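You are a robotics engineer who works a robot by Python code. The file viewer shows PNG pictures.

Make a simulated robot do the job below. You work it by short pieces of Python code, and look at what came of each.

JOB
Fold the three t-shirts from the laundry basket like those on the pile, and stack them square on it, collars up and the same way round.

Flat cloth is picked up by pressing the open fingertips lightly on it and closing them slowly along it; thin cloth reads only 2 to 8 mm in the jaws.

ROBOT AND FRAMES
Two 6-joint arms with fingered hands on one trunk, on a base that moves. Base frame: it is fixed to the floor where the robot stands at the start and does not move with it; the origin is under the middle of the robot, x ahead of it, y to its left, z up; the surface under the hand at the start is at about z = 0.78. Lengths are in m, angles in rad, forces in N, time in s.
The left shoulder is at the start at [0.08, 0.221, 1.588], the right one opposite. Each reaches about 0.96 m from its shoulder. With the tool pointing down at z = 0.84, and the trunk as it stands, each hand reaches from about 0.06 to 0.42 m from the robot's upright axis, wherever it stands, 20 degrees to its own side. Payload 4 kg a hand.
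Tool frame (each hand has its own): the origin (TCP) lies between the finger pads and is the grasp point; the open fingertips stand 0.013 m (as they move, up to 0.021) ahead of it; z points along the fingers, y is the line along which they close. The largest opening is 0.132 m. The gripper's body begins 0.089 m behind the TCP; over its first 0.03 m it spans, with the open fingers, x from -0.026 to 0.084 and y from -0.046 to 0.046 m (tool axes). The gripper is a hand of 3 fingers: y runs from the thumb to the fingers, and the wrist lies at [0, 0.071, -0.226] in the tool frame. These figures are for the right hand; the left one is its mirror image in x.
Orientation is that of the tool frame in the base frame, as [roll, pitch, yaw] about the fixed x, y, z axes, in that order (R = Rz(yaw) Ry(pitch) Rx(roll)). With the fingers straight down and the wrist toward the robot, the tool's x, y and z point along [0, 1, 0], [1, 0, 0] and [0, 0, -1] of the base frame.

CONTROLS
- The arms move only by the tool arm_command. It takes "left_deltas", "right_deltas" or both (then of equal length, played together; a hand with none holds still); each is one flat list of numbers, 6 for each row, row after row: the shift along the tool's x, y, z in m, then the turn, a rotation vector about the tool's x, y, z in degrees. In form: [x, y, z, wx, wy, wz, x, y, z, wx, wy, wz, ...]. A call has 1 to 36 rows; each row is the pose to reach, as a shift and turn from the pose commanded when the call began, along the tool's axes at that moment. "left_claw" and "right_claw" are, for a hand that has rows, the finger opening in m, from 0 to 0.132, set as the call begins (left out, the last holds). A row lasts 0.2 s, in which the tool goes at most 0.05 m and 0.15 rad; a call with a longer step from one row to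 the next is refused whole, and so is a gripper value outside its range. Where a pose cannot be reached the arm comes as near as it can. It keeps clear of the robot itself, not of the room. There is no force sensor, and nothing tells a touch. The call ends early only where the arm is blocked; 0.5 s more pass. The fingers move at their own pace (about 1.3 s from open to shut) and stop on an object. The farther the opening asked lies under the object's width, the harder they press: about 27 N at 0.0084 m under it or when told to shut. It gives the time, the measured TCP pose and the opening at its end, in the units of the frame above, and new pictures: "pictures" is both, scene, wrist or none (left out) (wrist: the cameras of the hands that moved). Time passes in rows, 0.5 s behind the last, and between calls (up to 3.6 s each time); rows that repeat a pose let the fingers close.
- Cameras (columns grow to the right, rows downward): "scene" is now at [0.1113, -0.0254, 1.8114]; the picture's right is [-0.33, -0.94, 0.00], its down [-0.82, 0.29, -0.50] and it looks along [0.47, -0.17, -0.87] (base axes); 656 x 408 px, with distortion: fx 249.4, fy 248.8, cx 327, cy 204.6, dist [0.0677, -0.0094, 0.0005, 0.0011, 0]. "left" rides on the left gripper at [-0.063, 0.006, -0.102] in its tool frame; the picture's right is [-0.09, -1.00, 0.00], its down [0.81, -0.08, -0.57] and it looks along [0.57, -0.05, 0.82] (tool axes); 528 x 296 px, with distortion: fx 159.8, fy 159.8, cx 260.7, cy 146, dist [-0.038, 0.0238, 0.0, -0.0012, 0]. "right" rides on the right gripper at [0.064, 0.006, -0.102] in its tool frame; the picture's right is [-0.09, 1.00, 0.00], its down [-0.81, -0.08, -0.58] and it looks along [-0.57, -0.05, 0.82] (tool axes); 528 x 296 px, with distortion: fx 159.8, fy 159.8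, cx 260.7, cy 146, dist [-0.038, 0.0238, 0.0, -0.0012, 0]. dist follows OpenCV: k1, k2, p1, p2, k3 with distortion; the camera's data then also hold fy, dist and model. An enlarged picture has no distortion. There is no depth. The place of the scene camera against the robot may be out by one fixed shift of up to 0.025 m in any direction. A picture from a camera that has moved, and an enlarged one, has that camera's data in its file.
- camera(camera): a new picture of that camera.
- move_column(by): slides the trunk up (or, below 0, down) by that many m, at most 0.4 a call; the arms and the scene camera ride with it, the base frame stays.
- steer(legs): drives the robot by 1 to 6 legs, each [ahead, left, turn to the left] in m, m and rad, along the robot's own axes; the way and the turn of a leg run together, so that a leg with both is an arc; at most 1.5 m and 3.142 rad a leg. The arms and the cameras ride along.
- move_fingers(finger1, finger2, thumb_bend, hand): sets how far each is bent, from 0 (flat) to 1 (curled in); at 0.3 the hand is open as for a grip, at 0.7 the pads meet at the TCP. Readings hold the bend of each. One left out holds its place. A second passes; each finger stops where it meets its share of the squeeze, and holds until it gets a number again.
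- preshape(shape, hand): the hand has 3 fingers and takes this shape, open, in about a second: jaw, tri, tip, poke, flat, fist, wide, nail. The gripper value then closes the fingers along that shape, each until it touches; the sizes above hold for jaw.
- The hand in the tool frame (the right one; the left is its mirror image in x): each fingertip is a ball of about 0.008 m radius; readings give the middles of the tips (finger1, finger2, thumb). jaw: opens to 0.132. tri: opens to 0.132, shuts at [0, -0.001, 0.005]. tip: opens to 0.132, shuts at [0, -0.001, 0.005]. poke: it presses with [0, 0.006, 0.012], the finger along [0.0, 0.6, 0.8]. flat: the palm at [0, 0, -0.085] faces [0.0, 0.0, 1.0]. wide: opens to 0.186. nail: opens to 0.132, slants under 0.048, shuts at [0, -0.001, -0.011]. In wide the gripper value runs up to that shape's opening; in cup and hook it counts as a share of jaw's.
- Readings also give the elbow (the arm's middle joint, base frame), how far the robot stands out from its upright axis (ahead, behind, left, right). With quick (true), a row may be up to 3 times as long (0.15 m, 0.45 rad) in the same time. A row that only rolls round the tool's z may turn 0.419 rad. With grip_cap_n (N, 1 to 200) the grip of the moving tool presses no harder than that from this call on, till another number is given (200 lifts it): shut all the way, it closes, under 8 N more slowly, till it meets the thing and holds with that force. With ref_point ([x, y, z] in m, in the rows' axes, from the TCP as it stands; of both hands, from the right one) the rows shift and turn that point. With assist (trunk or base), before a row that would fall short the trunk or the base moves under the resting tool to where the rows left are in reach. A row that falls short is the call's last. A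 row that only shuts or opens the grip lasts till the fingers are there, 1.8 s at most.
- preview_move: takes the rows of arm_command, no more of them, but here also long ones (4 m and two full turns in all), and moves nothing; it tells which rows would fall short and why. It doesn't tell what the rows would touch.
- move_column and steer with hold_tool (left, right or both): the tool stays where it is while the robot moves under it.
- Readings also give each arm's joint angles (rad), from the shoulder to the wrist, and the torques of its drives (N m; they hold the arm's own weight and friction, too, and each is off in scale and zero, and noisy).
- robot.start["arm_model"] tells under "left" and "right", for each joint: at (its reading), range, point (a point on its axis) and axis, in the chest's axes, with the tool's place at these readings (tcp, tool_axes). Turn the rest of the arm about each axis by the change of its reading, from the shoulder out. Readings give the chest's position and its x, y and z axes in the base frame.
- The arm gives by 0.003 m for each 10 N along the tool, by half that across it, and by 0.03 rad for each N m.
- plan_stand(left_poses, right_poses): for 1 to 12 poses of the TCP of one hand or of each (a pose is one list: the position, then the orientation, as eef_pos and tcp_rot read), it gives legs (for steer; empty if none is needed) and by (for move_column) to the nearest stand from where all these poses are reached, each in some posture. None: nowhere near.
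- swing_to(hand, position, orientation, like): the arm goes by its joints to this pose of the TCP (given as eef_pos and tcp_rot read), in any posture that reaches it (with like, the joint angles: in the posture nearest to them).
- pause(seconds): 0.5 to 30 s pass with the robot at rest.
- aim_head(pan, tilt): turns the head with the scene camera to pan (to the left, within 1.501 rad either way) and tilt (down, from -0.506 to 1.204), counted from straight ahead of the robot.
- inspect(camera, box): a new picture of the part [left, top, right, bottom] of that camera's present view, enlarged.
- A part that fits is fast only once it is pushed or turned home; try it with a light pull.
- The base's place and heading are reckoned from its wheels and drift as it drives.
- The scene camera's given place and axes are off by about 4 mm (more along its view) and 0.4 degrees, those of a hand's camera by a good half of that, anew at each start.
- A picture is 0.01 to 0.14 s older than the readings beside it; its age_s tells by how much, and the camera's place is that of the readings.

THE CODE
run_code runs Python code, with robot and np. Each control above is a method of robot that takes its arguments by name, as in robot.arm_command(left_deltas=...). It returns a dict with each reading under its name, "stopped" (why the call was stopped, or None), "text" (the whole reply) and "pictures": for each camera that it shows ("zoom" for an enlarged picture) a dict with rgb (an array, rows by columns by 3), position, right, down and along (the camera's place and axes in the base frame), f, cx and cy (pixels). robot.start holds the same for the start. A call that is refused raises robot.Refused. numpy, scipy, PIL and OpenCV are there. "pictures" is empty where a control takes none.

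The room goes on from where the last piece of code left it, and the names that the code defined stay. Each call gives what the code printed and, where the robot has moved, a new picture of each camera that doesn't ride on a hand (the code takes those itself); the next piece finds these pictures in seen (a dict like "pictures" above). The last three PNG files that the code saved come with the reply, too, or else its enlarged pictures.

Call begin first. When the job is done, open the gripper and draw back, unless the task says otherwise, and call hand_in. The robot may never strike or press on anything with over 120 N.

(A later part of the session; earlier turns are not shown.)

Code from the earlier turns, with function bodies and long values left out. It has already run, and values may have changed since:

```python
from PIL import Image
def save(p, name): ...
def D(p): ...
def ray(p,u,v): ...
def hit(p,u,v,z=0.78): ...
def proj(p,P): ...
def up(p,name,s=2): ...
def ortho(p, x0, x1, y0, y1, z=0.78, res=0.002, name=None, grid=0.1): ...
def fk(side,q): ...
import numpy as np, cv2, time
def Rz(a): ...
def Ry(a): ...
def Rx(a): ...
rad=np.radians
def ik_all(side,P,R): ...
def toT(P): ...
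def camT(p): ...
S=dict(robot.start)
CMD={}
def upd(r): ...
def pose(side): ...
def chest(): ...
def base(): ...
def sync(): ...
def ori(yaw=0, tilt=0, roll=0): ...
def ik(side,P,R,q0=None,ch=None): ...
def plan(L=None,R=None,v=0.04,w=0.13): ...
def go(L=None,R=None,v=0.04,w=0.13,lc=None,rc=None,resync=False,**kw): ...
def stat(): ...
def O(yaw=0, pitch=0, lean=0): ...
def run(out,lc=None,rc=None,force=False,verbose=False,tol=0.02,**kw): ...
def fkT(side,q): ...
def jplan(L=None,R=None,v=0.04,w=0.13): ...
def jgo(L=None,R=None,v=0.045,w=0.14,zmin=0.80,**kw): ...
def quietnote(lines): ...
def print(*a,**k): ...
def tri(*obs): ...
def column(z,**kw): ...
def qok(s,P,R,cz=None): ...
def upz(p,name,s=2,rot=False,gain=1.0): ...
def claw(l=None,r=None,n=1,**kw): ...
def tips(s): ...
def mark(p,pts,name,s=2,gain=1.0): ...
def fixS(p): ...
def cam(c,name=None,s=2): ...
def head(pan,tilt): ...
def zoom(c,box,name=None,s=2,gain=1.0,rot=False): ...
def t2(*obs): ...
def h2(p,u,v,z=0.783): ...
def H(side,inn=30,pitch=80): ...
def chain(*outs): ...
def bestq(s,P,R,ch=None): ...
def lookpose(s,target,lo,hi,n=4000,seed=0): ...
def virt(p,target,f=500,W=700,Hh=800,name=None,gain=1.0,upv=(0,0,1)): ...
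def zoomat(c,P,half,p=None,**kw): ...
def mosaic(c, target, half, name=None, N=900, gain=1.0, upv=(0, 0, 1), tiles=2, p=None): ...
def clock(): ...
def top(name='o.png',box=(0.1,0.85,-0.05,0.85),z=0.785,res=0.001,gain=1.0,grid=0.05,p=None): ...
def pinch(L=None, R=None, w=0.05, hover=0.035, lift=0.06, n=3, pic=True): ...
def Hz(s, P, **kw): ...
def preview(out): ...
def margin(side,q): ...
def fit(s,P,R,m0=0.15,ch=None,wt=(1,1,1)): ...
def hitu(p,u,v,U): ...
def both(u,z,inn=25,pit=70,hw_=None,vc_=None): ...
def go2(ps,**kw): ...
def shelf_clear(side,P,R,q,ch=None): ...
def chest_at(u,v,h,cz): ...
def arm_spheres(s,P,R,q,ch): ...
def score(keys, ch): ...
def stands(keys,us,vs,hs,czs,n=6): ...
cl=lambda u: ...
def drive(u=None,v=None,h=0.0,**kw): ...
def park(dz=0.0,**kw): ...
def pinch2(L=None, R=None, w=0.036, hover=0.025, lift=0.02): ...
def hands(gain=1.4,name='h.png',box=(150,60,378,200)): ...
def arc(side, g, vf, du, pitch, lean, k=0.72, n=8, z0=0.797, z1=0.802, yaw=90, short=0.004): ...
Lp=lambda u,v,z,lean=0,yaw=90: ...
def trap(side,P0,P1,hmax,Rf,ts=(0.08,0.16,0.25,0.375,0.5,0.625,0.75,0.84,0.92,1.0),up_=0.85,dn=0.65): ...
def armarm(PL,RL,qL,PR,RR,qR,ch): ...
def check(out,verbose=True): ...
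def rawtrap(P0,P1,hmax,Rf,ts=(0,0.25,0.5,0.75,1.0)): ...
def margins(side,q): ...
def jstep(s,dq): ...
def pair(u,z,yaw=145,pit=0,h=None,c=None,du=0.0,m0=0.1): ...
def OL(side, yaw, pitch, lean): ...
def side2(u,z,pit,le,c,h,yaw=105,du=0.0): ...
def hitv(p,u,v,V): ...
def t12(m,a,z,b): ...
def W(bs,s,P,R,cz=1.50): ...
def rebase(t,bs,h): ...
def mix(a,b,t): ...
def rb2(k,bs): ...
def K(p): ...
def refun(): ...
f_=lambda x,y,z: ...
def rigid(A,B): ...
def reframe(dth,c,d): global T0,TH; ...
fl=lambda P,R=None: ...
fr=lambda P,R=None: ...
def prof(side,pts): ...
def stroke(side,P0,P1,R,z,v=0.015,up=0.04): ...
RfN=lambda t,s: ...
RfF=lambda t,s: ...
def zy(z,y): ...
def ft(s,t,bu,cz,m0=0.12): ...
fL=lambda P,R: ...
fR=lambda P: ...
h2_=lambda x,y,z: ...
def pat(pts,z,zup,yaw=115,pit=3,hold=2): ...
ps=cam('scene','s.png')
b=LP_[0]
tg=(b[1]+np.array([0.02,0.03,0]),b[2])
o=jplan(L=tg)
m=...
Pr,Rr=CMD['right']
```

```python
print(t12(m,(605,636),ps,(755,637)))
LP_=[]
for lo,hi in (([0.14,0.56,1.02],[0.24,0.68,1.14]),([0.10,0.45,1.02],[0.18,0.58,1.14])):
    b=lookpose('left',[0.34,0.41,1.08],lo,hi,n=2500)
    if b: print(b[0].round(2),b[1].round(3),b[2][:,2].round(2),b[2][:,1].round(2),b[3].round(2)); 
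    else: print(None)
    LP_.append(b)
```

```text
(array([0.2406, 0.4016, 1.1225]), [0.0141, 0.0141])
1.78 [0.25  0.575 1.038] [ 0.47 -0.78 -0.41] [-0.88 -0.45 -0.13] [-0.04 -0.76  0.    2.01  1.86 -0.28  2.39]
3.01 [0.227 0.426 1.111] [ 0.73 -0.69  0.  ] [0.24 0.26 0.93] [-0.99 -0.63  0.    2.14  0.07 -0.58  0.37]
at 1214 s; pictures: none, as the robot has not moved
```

```python
b=lookpose('left',[0.35,0.43,1.02],[0.22,0.66,1.06],[0.32,0.74,1.12],n=2000)
print(b[0].round(2),b[1].round(3),b[2][:,2].round(2),b[2][:,1].round(2),b[3].round(2))
o=jplan(L=(b[1],b[2]))
print(np.array([P for P,_ in o['left']]).round(3))
if min(P[1] for P,_ in o['left'])>0.565:
    run(o,verbose=True)
    pl=cam('left','l.png')
    m=mosaic('left',[0.35,0.43,1.06],0.2,'m.png',gain=1.6,p=pl)
```

```text
1.37 [0.336 0.561 1.066] [ 0.56 -0.57 -0.6 ] [-0.57  0.27 -0.78] [-0.08 -0.55  0.    2.01  1.82 -0.59  1.48]
[[0.434 0.592 1.399]
 [0.437 0.584 1.383]
 [0.439 0.577 1.365]
 [0.44  0.57  1.346]
 [0.439 0.565 1.324]
 [0.437 0.56  1.3  ]
 [0.433 0.556 1.275]
 [0.427 0.553 1.248]
 [0.419 0.551 1.22 ]
 [0.408 0.55  1.191]
 [0.394 0.55  1.16 ]
 [0.378 0.553 1.129]
 [0.359 0.556 1.098]
 [0.336 0.561 1.066]]
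at 1214 s; pictures: none, as the robot has not moved
```

```python
o=jplan(L=(b[1]+[-0.01,0.045,0],b[2]))
print(np.array([P for P,_ in o['left']]).round(3)[:,1].min())
run(o,verbose=True)
pl=cam('left','l.png')
m=mosaic('left',[0.35,0.43,1.06],0.2,'m.png',gain=1.6,p=pl)
ps=cam('scene')
ms=mosaic('scene',[0.36,0.43,1.10],0.2,'ms.png',gain=1.6,p=ps)
```

```text
Traceback (most recent call last):
  File "code272", line 1, in <module>
    o=jplan(L=(b[1]+[-0.01,0.045,0],b[2]))
  File "code9", line 30, in jplan
    if not sols: raise RuntimeError('no ik '+s+str([(q.round(2),margin(s,q)) for q in ik_all(s,C.T@(np.array(t[0])-c0),C.T@t[1])[:2]]))
                 ^^^^^^^^^^^^^^^^^^^^^^^^^^^^^^^^^^^^^^^^^^^^^^^^^^^^^^^^^^^^^^^^^^^^^^^^^^^^^^^^^^^^^^^^^^^^^^^^^^^^^^^^^^^^^^^^^^^^^^
RuntimeError: no ik left[(array([ 0.19, -0.57,  0.  ,  2.02, -1.41,  0.86, -1.59]), (np.float64(-0.028461323273475947), 2)), (array([ 0.19, -0.57,  0.  ,  2.02,  1.74, -0.86,  1.55]), (np.float64(-0.028461323273475947), 2))]
at 1214 s; pictures: none, as the robot has not moved
```

```python
Pr,Rr=CMD['right']
for bu,bv,cz in ((-0.08,0.507,1.56),(-0.16,0.507,1.56),(-0.16,0.507,1.46),(-0.2,0.507,1.46),(-0.2,0.45,1.46),(-0.2,0.45,1.40),(-0.16,0.42,1.46)):
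    ch=chest_at(bu,bv,0,cz)
    out=[round(float(bestq('right',Pr,Rr,ch)[1]),2)]
    for P,R in ((b[1]+[-0.01,0.045,0],b[2]),([0.34,0.45,0.98],H('left',55,62)),([0.34,0.45,0.98],H('left',40,80)),([0.34,0.45,0.98],H('left',70,75)),([0.30,0.56,1.02],H('left',45,85))):
        out.append(round(float(bestq('left',P,R,ch)[1]),2))
    print(bu,bv,cz,out)
```

```text
-0.08 0.507 1.56 [0.39, -0.02, 0.34, 0.31, 0.29, 0.06]
-0.16 0.507 1.56 [0.37, 0.12, 0.54, 0.43, 0.28, 0.29]
-0.16 0.507 1.46 [0.4, 0.12, 0.44, 0.35, 0.2, 0.2]
-0.2 0.507 1.46 [0.34, 0.23, 0.43, 0.44, 0.19, 0.33]
-0.2 0.45 1.46 [0.37, 0.25, 0.3, 0.41, 0.07, 0.21]
-0.2 0.45 1.4 [0.37, 0.31, 0.24, 0.4, 0.03, 0.2]
-0.16 0.42 1.46 [0.41, 0.14, 0.22, 0.29, -0.01, 0.08]
at 1214 s; pictures: none, as the robot has not moved
```

```python
drive(-0.19,0.52,0,hold_tool='both'); stat()
o=jplan(L=(b[1]+[-0.01,0.045,0],b[2]))
print(np.array([P for P,_ in o['left']]).round(3)[:,1].min())
run(o,verbose=True)
pl=cam('left','l.png')
m=mosaic('left',[0.35,0.43,1.06],0.2,'m.png',gain=1.6,p=pl)
ps=cam('scene')
ms=mosaic('scene',[0.36,0.43,1.10],0.2,'ms.png',gain=1.6,p=ps)
```

```text
left [0.4328 0.6001 1.4113] err [0. 0. 0.] ang 0.0 w 0.1318 q [ 0.18  0.4   0.    1.91  1.77 -1.39  1.85]
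right [0.3613 0.4288 1.7593] err [0. 0. 0.] ang 0.0 w 0.0 q [ 0.23  1.14  0.    1.85  2.06 -1.67  1.46]
base [-0.188  0.518 -0.002] chest z 1.561 t 1216.8
0.591
  left: n=12 margin 0.19 (j2, row 11) shelf 0.159 (row 0) jump 0.06 
  arm-arm 0.333 row 1
at 1222 s; pictures: scene, l.png, m.png, ms.png
```

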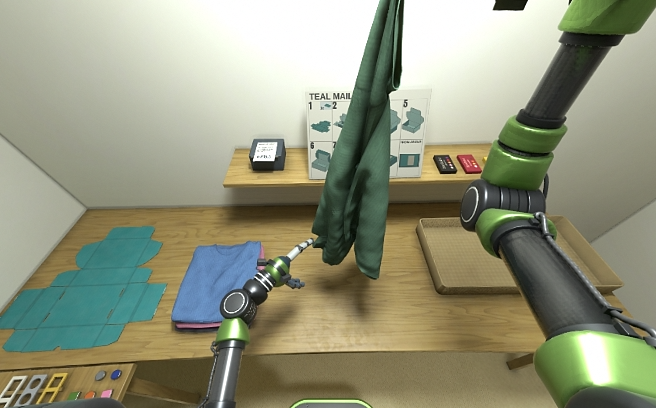

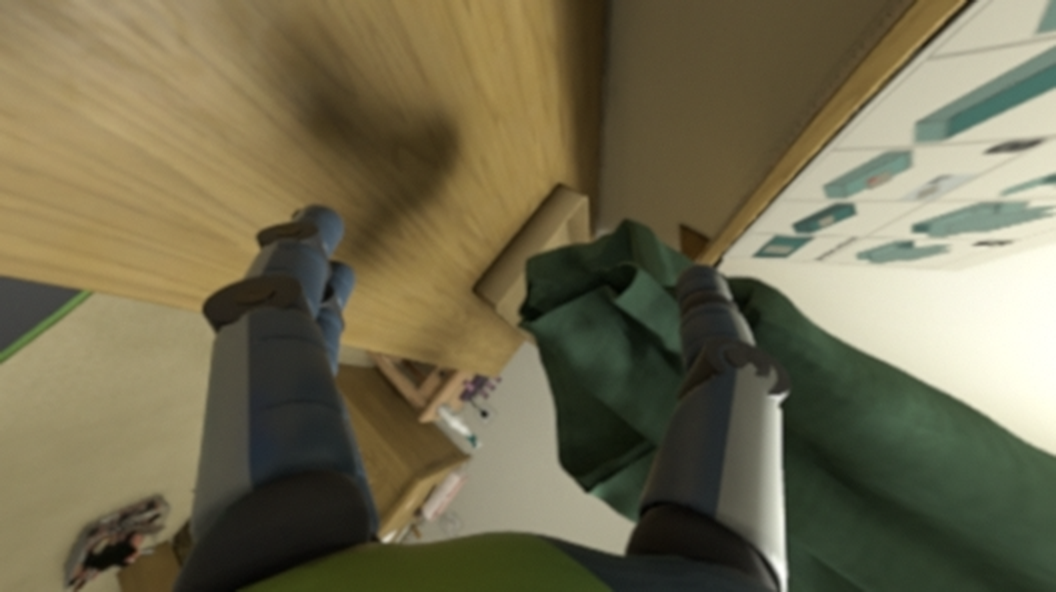

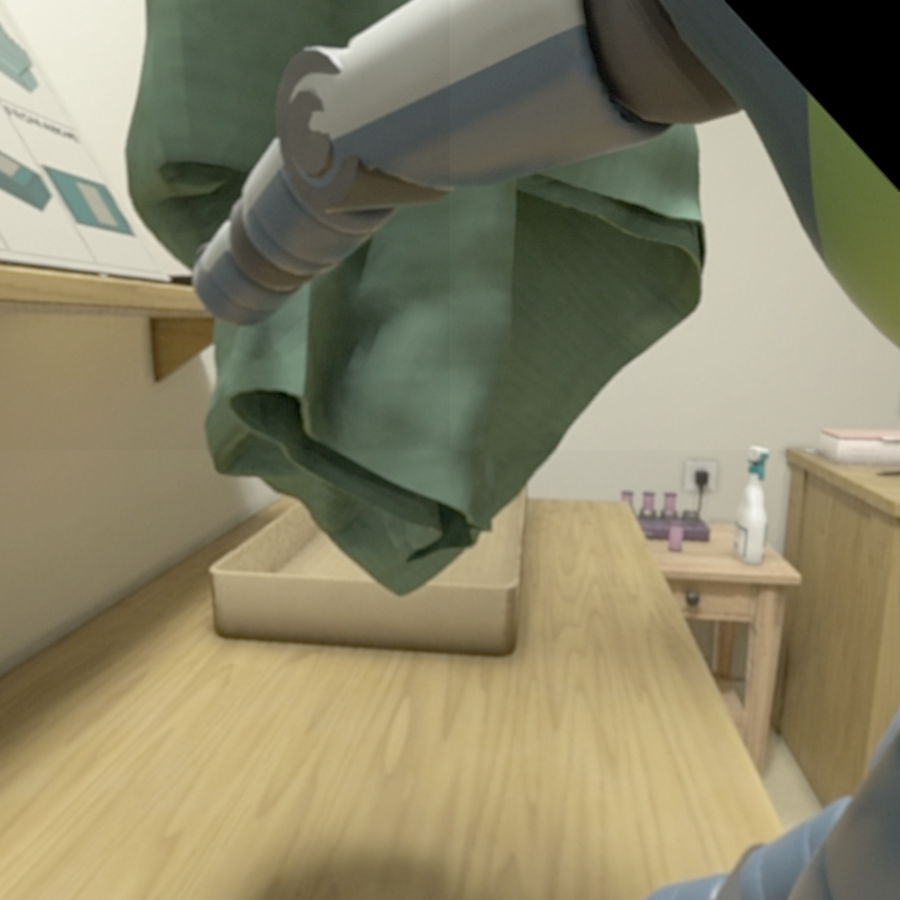

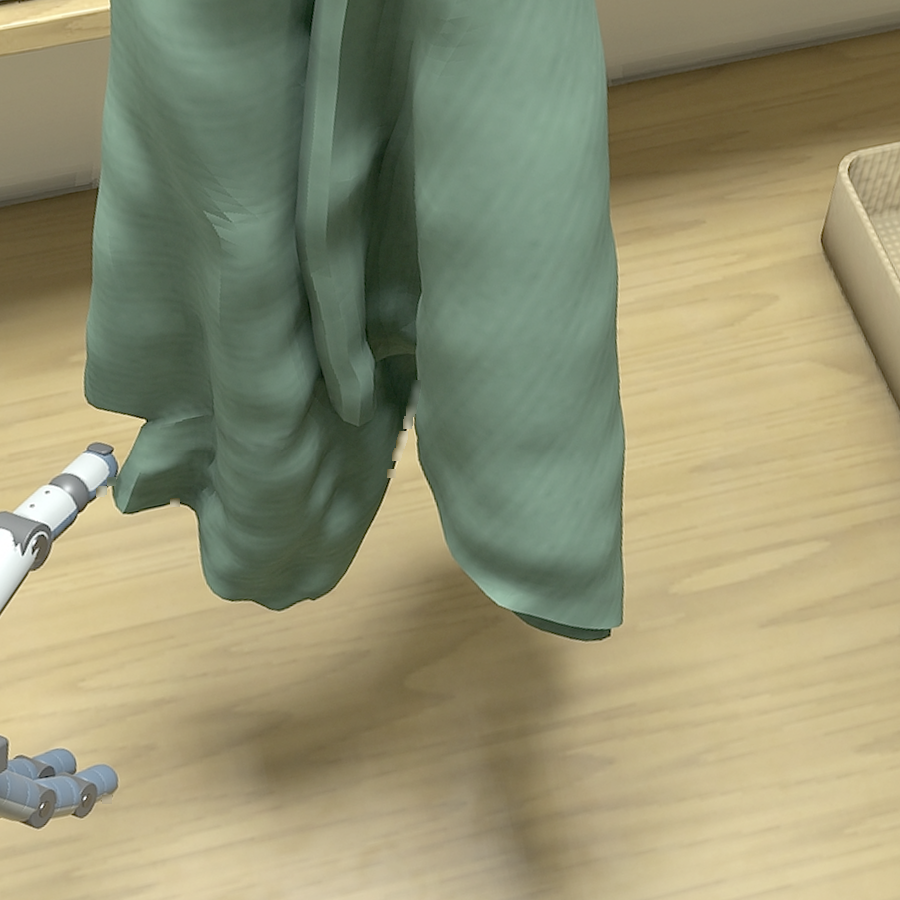

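```python
d=ray(m,403,595); pts=[m['position']+d*t for t in np.arange(0.24,0.50,0.03)]
print(np.array(pts).round(3))
d2=ray(m,487,530); pts2=[m['position']+d2*t for t in np.arange(0.2,0.36,0.03)]
print(np.array(pts2).round(3))
d3=ray(m,700,220); pts3=[m['position']+d3*t for t in np.arange(0.26,0.42,0.03)]
print(np.array(pts3).round(3))
mark(ms,pts+pts2+pts3,'a.png',s=1,gain=1.6)
m1,ms1=m,ms
```

```text
[[0.356 0.499 1.02 ]
 [0.362 0.472 1.009]
 [0.369 0.445 0.997]
 [0.375 0.418 0.985]
 [0.381 0.391 0.973]
 [0.388 0.365 0.962]
 [0.394 0.338 0.95 ]
 [0.4   0.311 0.938]
 [0.407 0.284 0.927]]
[[0.324 0.524 1.054]
 [0.327 0.496 1.045]
 [0.33  0.467 1.036]
 [0.332 0.439 1.027]
 [0.335 0.41  1.018]
 [0.338 0.382 1.009]]
[[0.256 0.462 1.151]
 [0.251 0.432 1.155]
 [0.245 0.403 1.159]
 [0.239 0.374 1.163]
 [0.233 0.345 1.168]
 [0.228 0.316 1.172]]
at 1222 s; pictures: a.png
```

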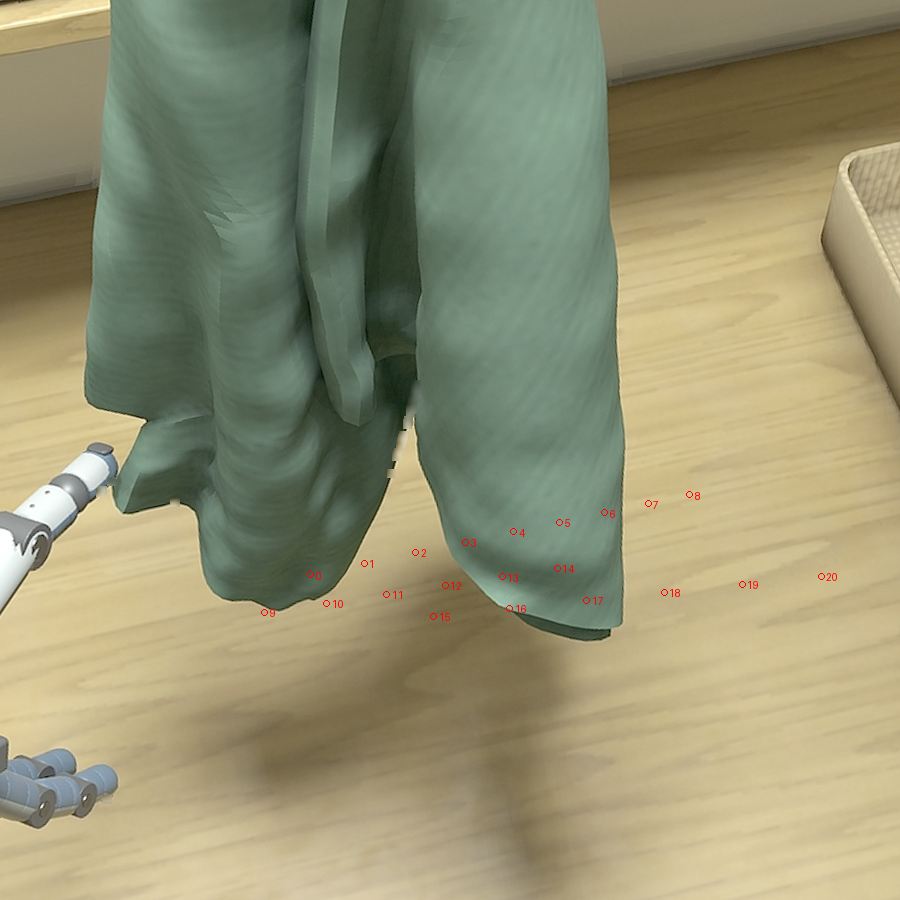

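```python
for inn,pit in ((20,85),(30,80),(35,75),(25,70),(40,85)):
    R_=H('left',inn,pit); G=np.array([0.381,0.39,0.99])
    print(inn,pit,R_[:,2].round(2),R_[:,1].round(2),[round(float(bestq('left',G-R_[:,2]*d,R_)[1]),2) for d in (0.18,0.14,0.10,0.05,0)],bestq('left',G,R_)[0].round(2))
```

```text
20 85 [ 0.94 -0.34 -0.09] [0.34 0.94 0.  ] [0.32, 0.41, 0.4, 0.45, 0.57] [-0.59  0.1   0.    1.02  2.22 -0.58 -0.71]
30 80 [ 0.85 -0.49 -0.17] [0.5  0.87 0.  ] [0.33, 0.33, 0.37, 0.45, 0.59] [-0.48  0.1   0.    1.09  1.79 -0.76 -0.31]
35 75 [ 0.79 -0.55 -0.26] [0.57 0.82 0.  ] [0.27, 0.3, 0.36, 0.47, 0.61] [-0.44  0.1   0.    1.14  1.59 -0.86 -0.09]
25 70 [ 0.85 -0.4  -0.34] [0.42 0.91 0.  ] [0.41, 0.37, 0.37, 0.43, 0.55] [-0.53  0.06  0.    1.26  1.48 -0.61  0.16]
40 85 [ 0.76 -0.64 -0.09] [0.64 0.77 0.  ] [0.25, 0.33, 0.42, 0.55, 0.71] [-0.39  0.18  0.    0.91  1.79 -1.04 -0.46]
at 1222 s; pictures: none, as the robot has not moved
```

```python
Rg=H('left',25,82)
o=jplan(L=([0.245,0.60,1.0],Rg))
print(np.array([P for P,_ in o['left']]).round(3))
run(o,verbose=True,lc=0.09)
go(L=([0.245,0.455,0.99],Rg),verbose=True)
pl=cam('left','l.png')
m=mosaic('left',[0.38,0.40,1.02],0.12,'m.png',gain=1.6,p=pl)
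```

```text
[[0.324 0.611 1.055]
 [0.321 0.615 1.043]
 [0.317 0.619 1.033]
 [0.314 0.622 1.024]
 [0.311 0.625 1.016]
 [0.308 0.627 1.01 ]
 [0.304 0.628 1.005]
 [0.3   0.628 1.001]
 [0.296 0.627 0.998]
 [0.291 0.626 0.996]
 [0.286 0.623 0.995]
 [0.279 0.62  0.994]
 [0.272 0.616 0.995]
 [0.264 0.611 0.996]
 [0.255 0.605 0.998]
 [0.245 0.6   1.   ]]
  left: n=16 margin 0.08 (j2, row 15) shelf 0.106 (row 12) jump 0.12 
  arm-arm 0.389 row 0 
  left: n=4 margin 0.17 (j2, row 0) shelf 0.270 (row 3) jump 0.19 
  arm-arm 0.362 row 3
at 1228 s; pictures: scene, l.png, m.png
```

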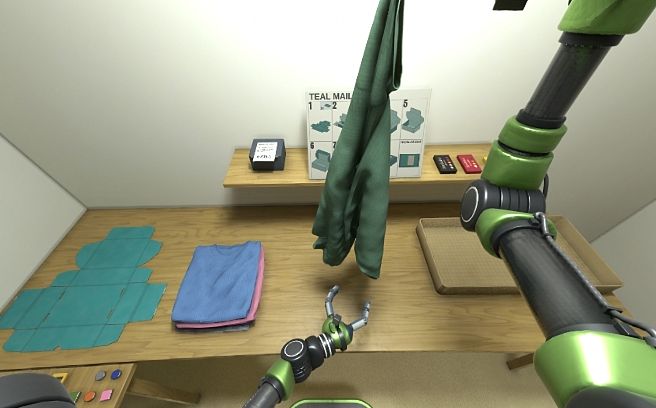

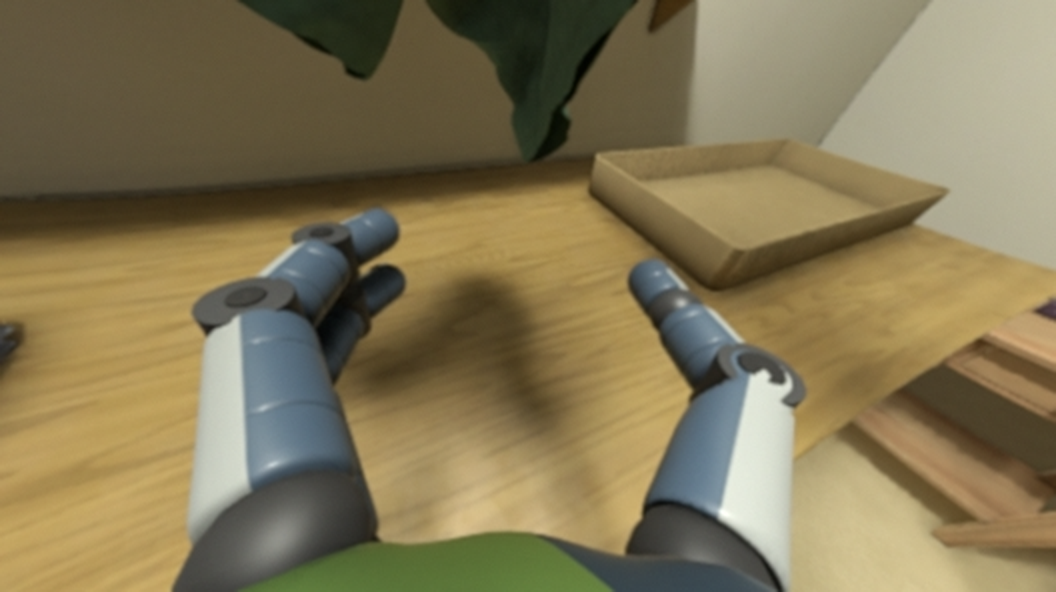

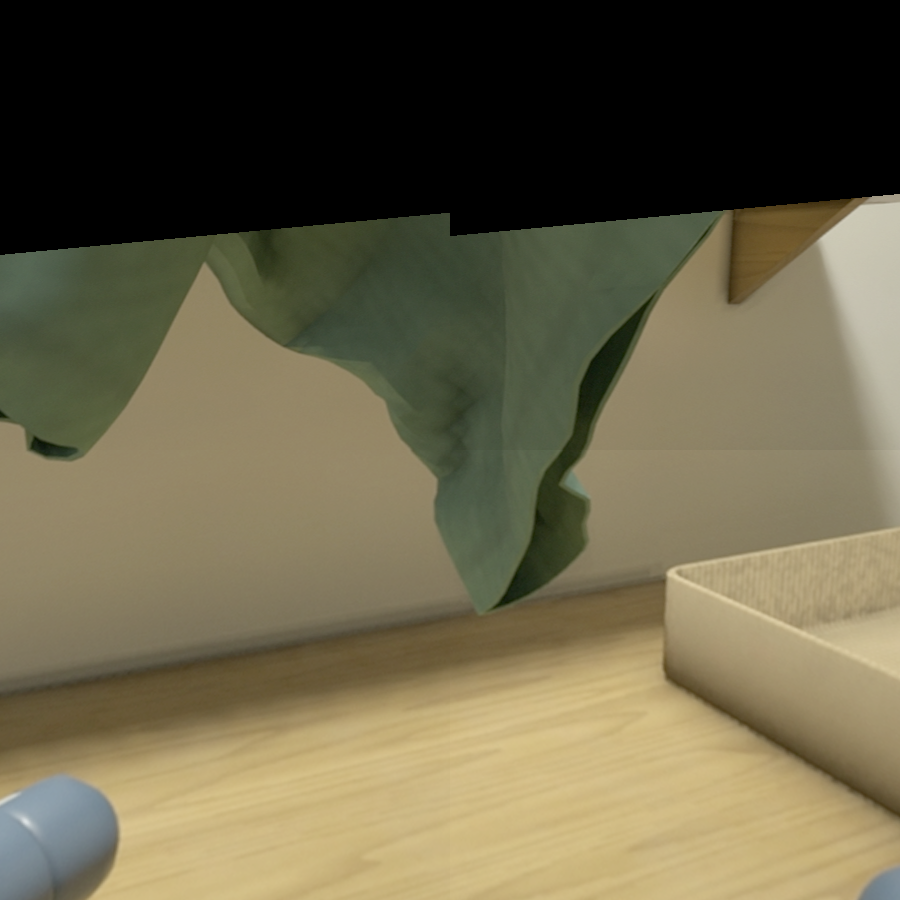

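```python
print(tri((m1,403,595),(m,484,611)))
m2=m
# neighbours: side seam and hem
for a in ((437,490),(385,400),(290,347),(540,480),(588,520),(655,295)):
    d=ray(m,*a); print(a,[ (proj(m1,m['position']+d*t)[0].round(0).tolist(),(m['position']+d*t).round(3).tolist()) for t in (0.2,0.24,0.28,0.32)])
```

```text
(array([0.3821, 0.3884, 0.9721]), [0.0, 0.0])
(437, 490) [([474.0, 532.0], [0.34, 0.422, 1.02]), ([407.0, 537.0], [0.375, 0.406, 1.011]), ([349.0, 541.0], [0.411, 0.39, 1.001]), ([298.0, 545.0], [0.446, 0.374, 0.992])]
(385, 400) [([455.0, 496.0], [0.348, 0.431, 1.039]), ([383.0, 496.0], [0.385, 0.417, 1.034]), ([320.0, 497.0], [0.422, 0.402, 1.028]), ([264.0, 498.0], [0.459, 0.388, 1.023])]
(290, 347) [([431.0, 480.0], [0.355, 0.449, 1.051]), ([350.0, 478.0], [0.393, 0.439, 1.048]), ([278.0, 477.0], [0.432, 0.429, 1.045]), ([213.0, 476.0], [0.47, 0.418, 1.041])]
(540, 480) [([499.0, 516.0], [0.33, 0.402, 1.022]), ([439.0, 519.0], [0.364, 0.382, 1.013]), ([387.0, 521.0], [0.397, 0.362, 1.005]), ([342.0, 523.0], [0.431, 0.342, 0.996])]
(588, 520) [([514.0, 528.0], [0.323, 0.394, 1.014]), ([458.0, 532.0], [0.355, 0.372, 1.004]), ([409.0, 535.0], [0.387, 0.351, 0.993]), ([367.0, 538.0], [0.419, 0.329, 0.983])]
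(655, 295) [([521.0, 430.0], [0.321, 0.38, 1.062]), ([466.0, 424.0], [0.353, 0.356, 1.061]), ([418.0, 418.0], [0.385, 0.331, 1.06]), ([377.0, 414.0], [0.416, 0.307, 1.059])]
at 1228 s; pictures: none, as the robot has not moved
```

```python
G=np.array([0.381,0.385,0.997])
for inn,pit in ((10,100),(15,100),(20,100),(15,95),(20,95)):
    R_=H('left',inn,pit)
    print(inn,pit,prof('left',[(G-R_[:,2]*d-[0,0,d*0.1],R_) for d in (0.12,0.08,0.04,0)]))
Rg=H('left',17,97)
go(L=[(G-Rg[:,2]*0.11-[0,0,0.012],Rg),(G-Rg[:,2]*0.035-[0,0,0.004],Rg)],v=[0.04,0.025],verbose=True)
pl=cam('left','l.png')
mark(pl,[G,[0.3821,0.3884,0.9721]],'a.png',gain=1.6)
```

```text
10 100 ['0.47j2/-0.9,1.4', '0.53j2/-0.8,1.5', '0.61j2/-0.8,1.6', '0.50j3/-0.7,1.6']
15 100 ['-0.10j4/-0.8,-1.6', '-0.01j4/-0.8,-1.5', '0.06j4/-0.7,-1.4', '0.12j4/-0.7,-1.4']
20 100 ['0.14j4/-0.7,-1.4', '0.20j4/-0.7,-1.3', '0.25j4/-0.6,-1.3', '0.28j4/-0.6,-1.3']
15 95 ['-0.08j4/-0.8,-1.5', '0.03j4/-0.8,-1.4', '0.12j4/-0.7,-1.3', '0.19j4/-0.7,-1.2']
20 95 ['0.20j4/-0.7,-1.2', '0.28j4/-0.7,-1.2', '0.34j4/-0.6,-1.1', '0.37j4/-0.6,-1.1']
  left: n=7 margin 0.04 (j4, row 2) shelf 0.108 (row 3) jump 0.31 
  arm-arm 0.343 row 6
at 1231 s; pictures: scene, l.png, a.png
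```

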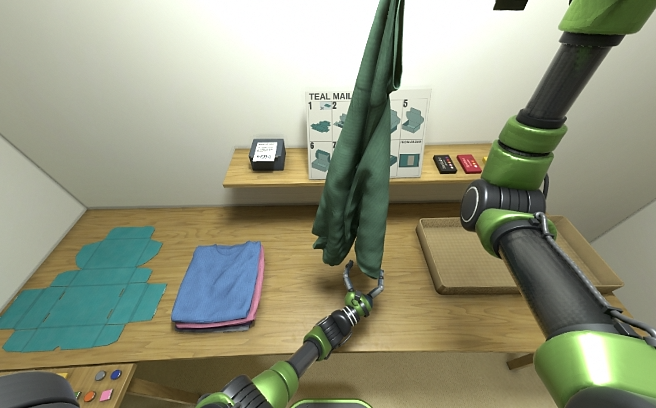

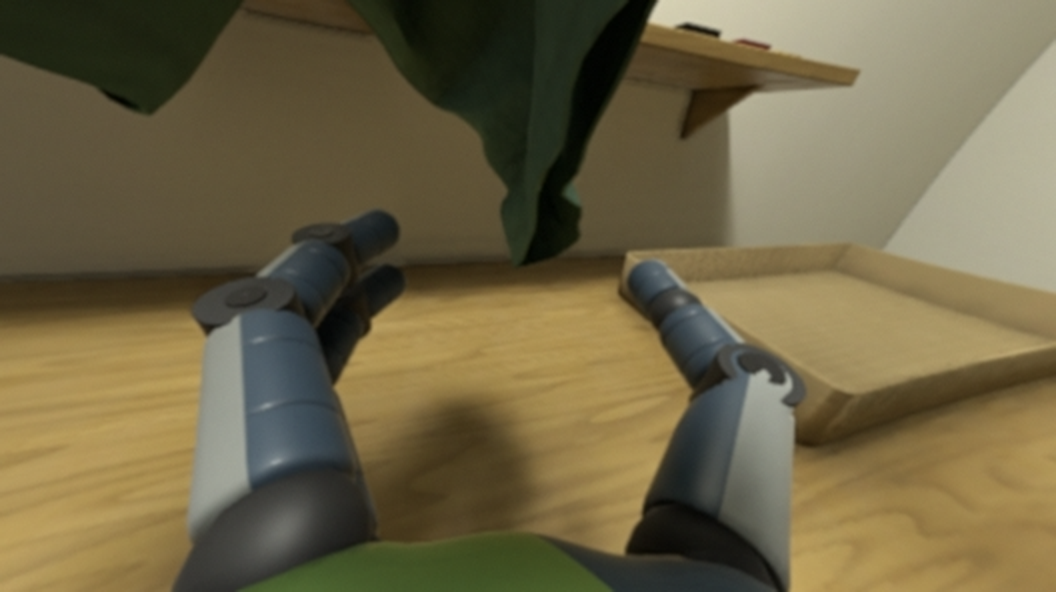

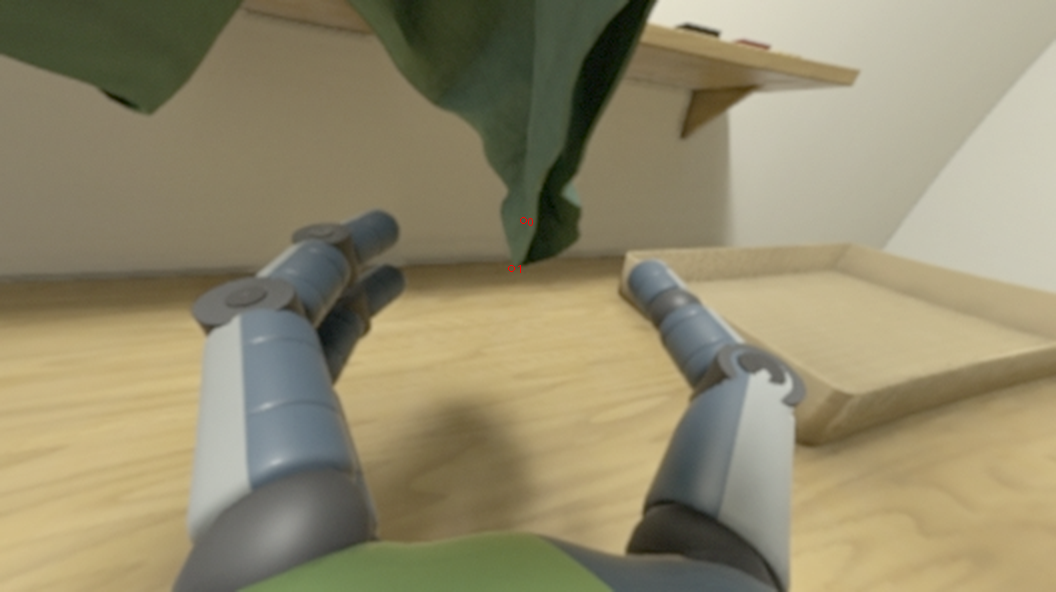

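```python
G2=G+[-0.001,-0.006,0.002]
go(L=(G2,Rg),v=0.02)
claw(l=0.0,n=6)
print(S['left_width'],S['left_bend'])
z=zoom('left',(180,40,360,200),'a.png',gain=1.7)
```

```text
0.0 [0.71, 0.72, 0.7]
at 1236 s; pictures: scene, a.png
```

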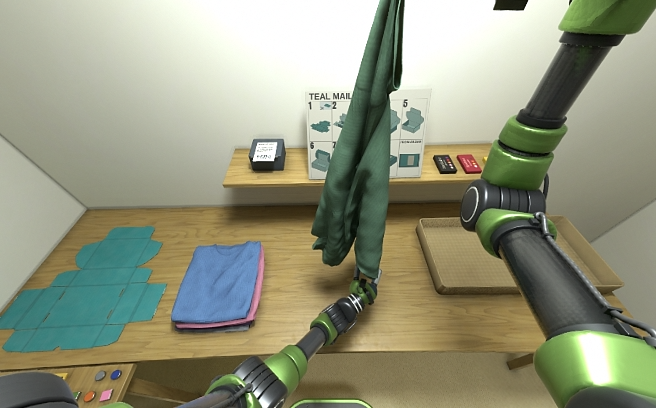

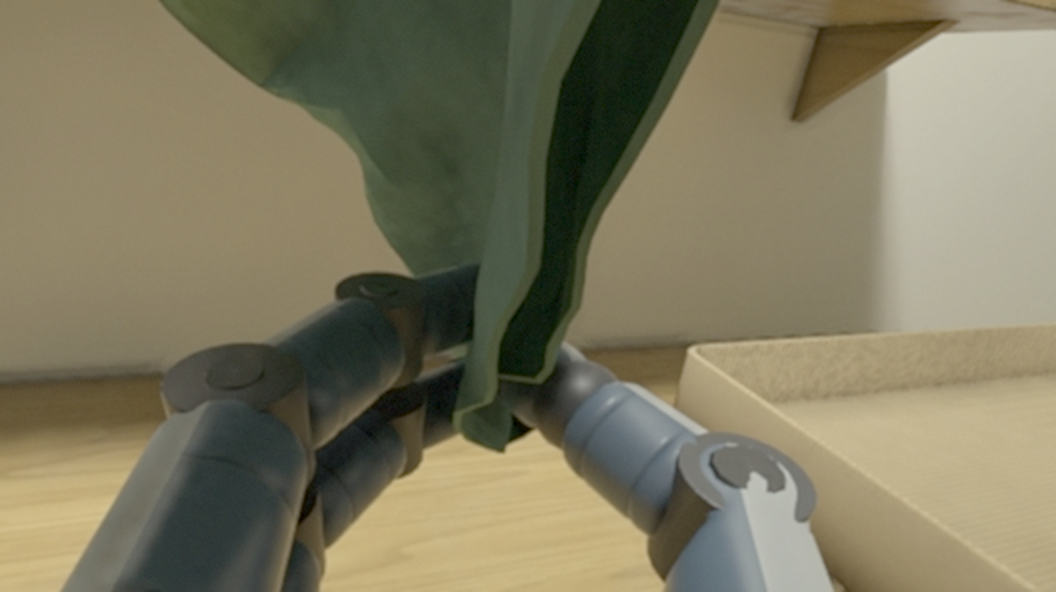

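```python
Lp_=[fit('left',[0.33,0.46,1.05],H('left',22,92)),fit('left',[0.29,0.58,1.16],H('left',30,85)),fit('left',[0.30,0.74,1.32],H('left',35,80)),fit('left',[0.32,0.86,1.45],H('left',40,80))]
Rp_=[fit('right',[0.36,0.40,1.75],CMD['right'][1]),fit('right',[0.36,0.32,1.71],H('right',58,88)),fit('right',[0.35,0.22,1.60],H('right',50,85)),fit('right',[0.34,0.15,1.47],H('right',42,80))]
print([round(float(np.linalg.norm(a[0]-b_[0])),3) for a,b_ in zip(Lp_,Rp_)])
go(L=Lp_,R=Rp_,v=0.04,verbose=True)
print(S['left_bend'],S['right_bend'])
ps=cam('scene','s.png')
ms=mosaic('scene',[0.33,0.5,1.25],0.42,'ms.png',gain=1.6,p=ps)
```

```text
[0.703, 0.612, 0.593, 0.711]
  left: n=19 margin 0.05 (j2, row 9) shelf 0.155 (row 0) jump 0.23 
  right: n=19 margin 0.14 (j5, row 17) shelf 0.265 (row 15) jump 0.07 
  arm-arm 0.324 row 0 
[0.71, 0.72, 0.7] [0.71, 0.71, 0.7]
at 1242 s; pictures: scene, s.png, ms.png
```

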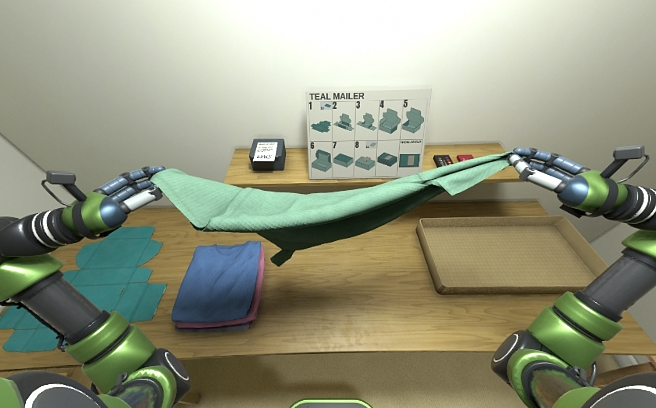

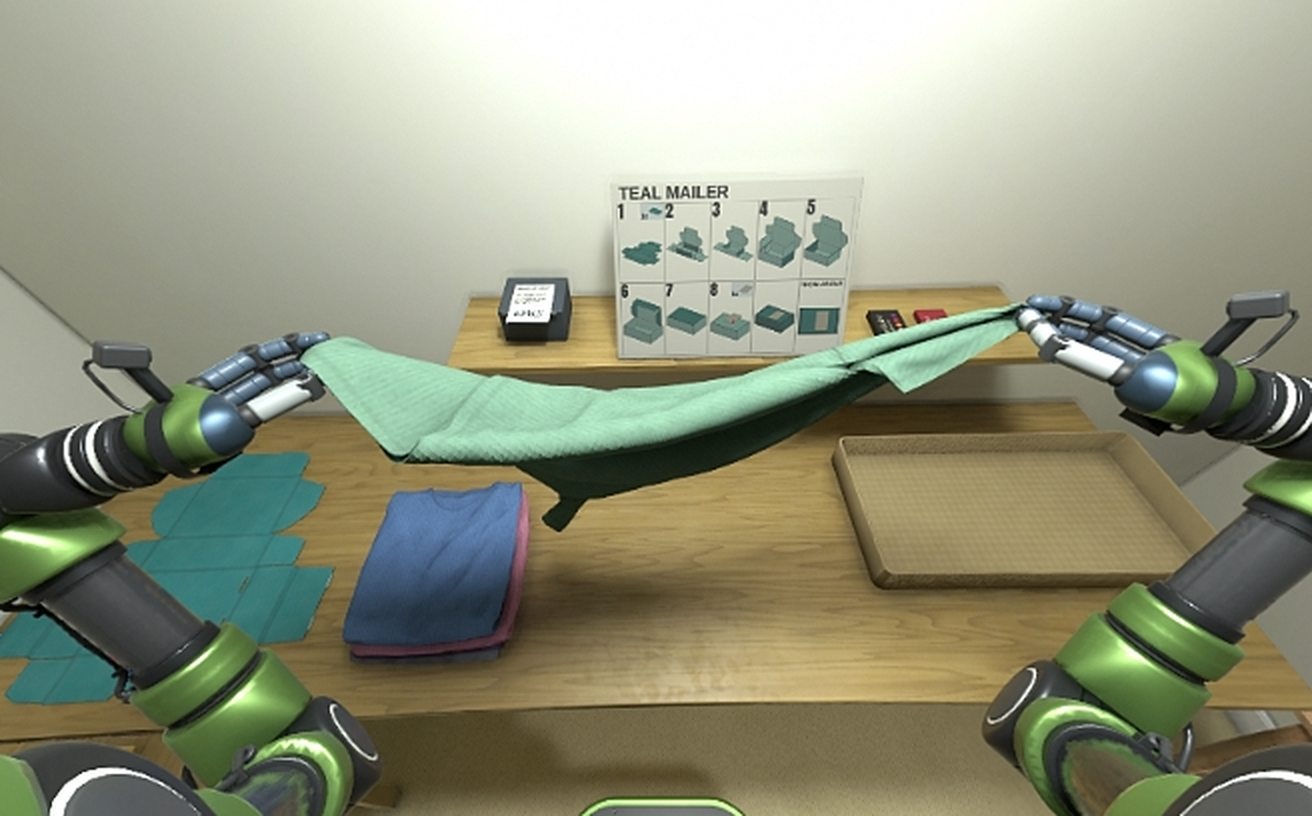

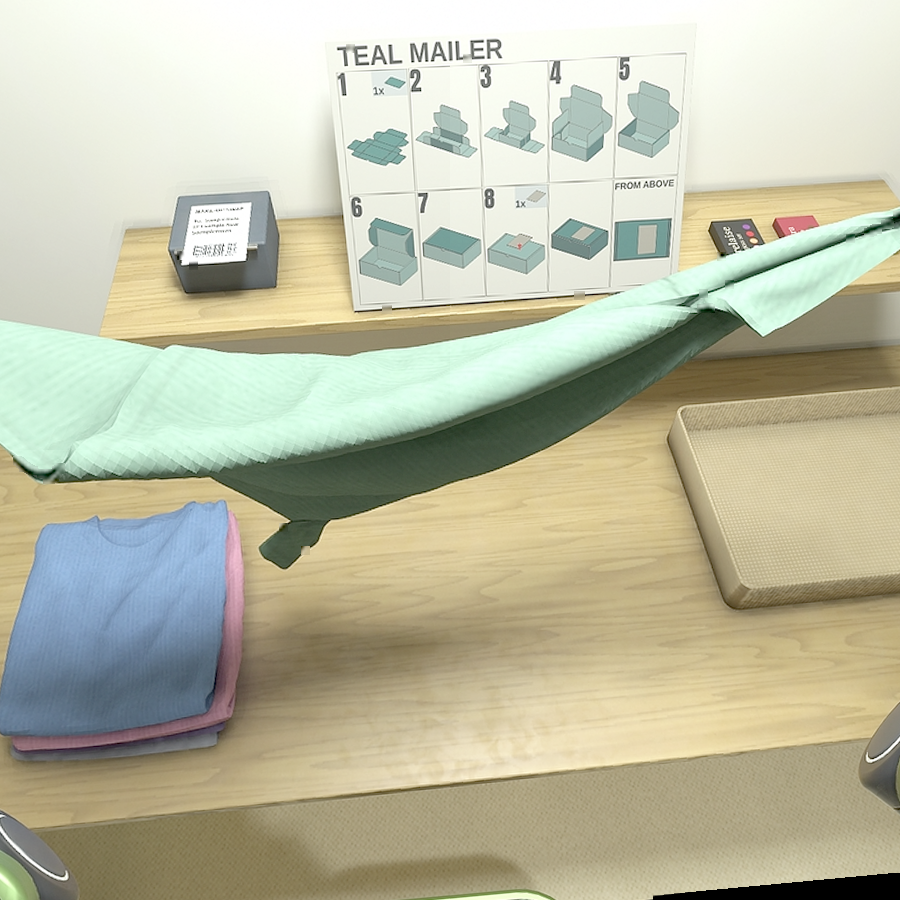

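```python
upd(robot.pause(seconds=1.0))
ps=cam('scene','s.png')
pl=cam('left'); pr=cam('right')
im=Image.fromarray(np.vstack([np.clip(255*(p['rgb']/255.)**(1/1.5),0,255).astype(np.uint8) for p in (pl,pr)])); im.resize((im.width*2,im.height*2),Image.LANCZOS).save('h.png')
```

```text
at 1245 s; pictures: scene, s.png, h.png
```

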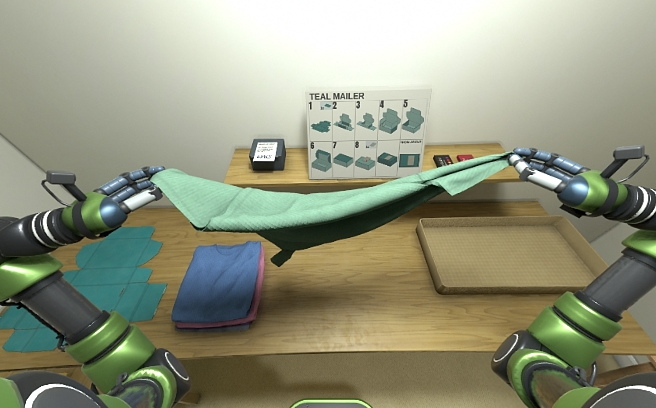

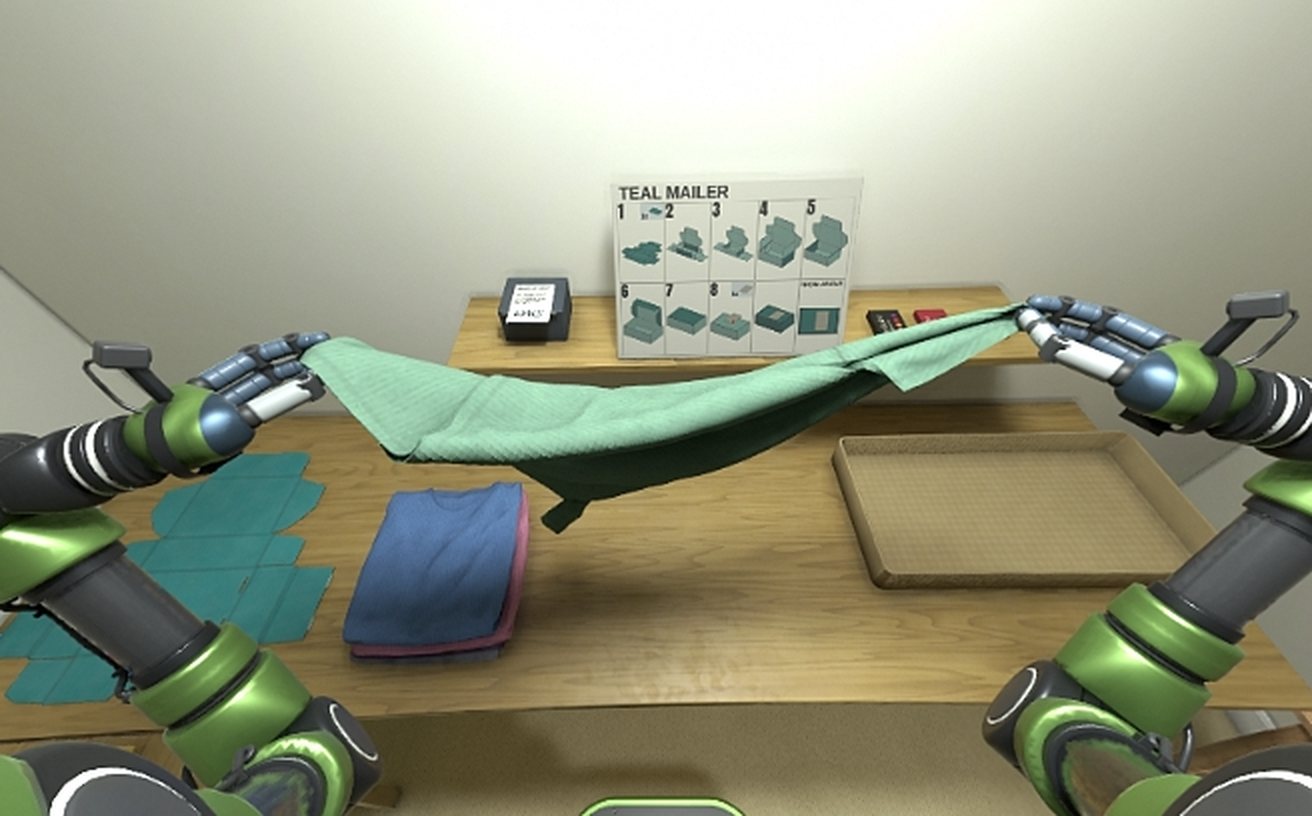

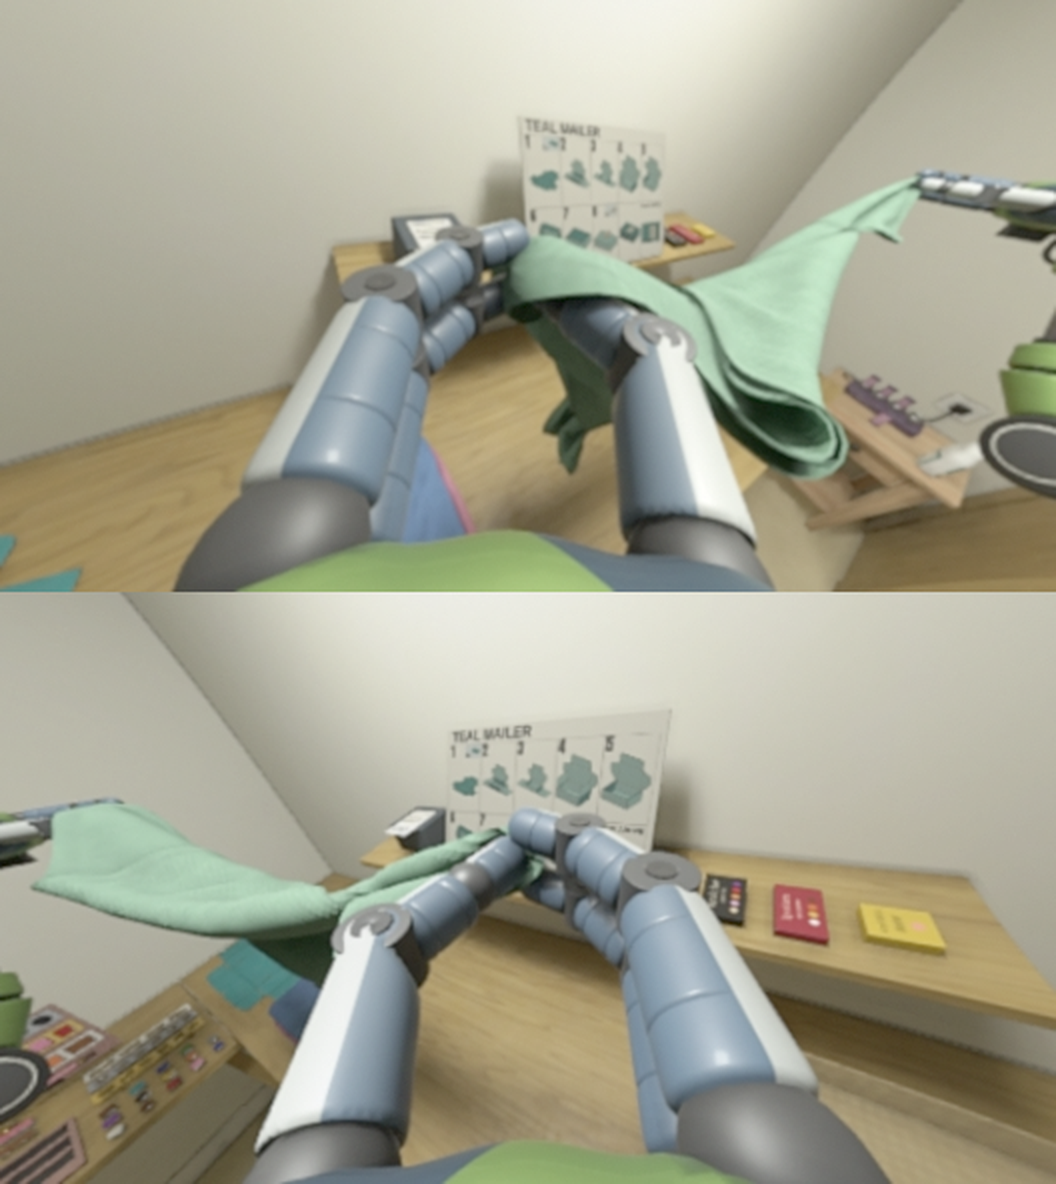

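```python
go(L=fit('left',[0.32,0.875,1.72],H('left',45,90)),R=fit('right',[0.34,0.135,1.72],H('right',45,90)),v=0.04,verbose=True)
print(S['left_bend'],S['right_bend'])
head(0,0.45)
ps=cam('scene','s.png')
ms=mosaic('scene',[0.33,0.55,1.55],0.30,'ms.png',gain=1.8,p=ps)
```

```text
left: n=7 margin 0.17 (j5, row 0) shelf 0.295 (row 1) jump 0.10 
  right: n=7 margin 0.15 (j5, row 0) shelf 0.276 (row 0) jump 0.09 
  arm-arm 0.437 row 0 
[0.71, 0.72, 0.7] [0.71, 0.71, 0.7]
at 1253 s; pictures: scene, s.png, ms.png
```

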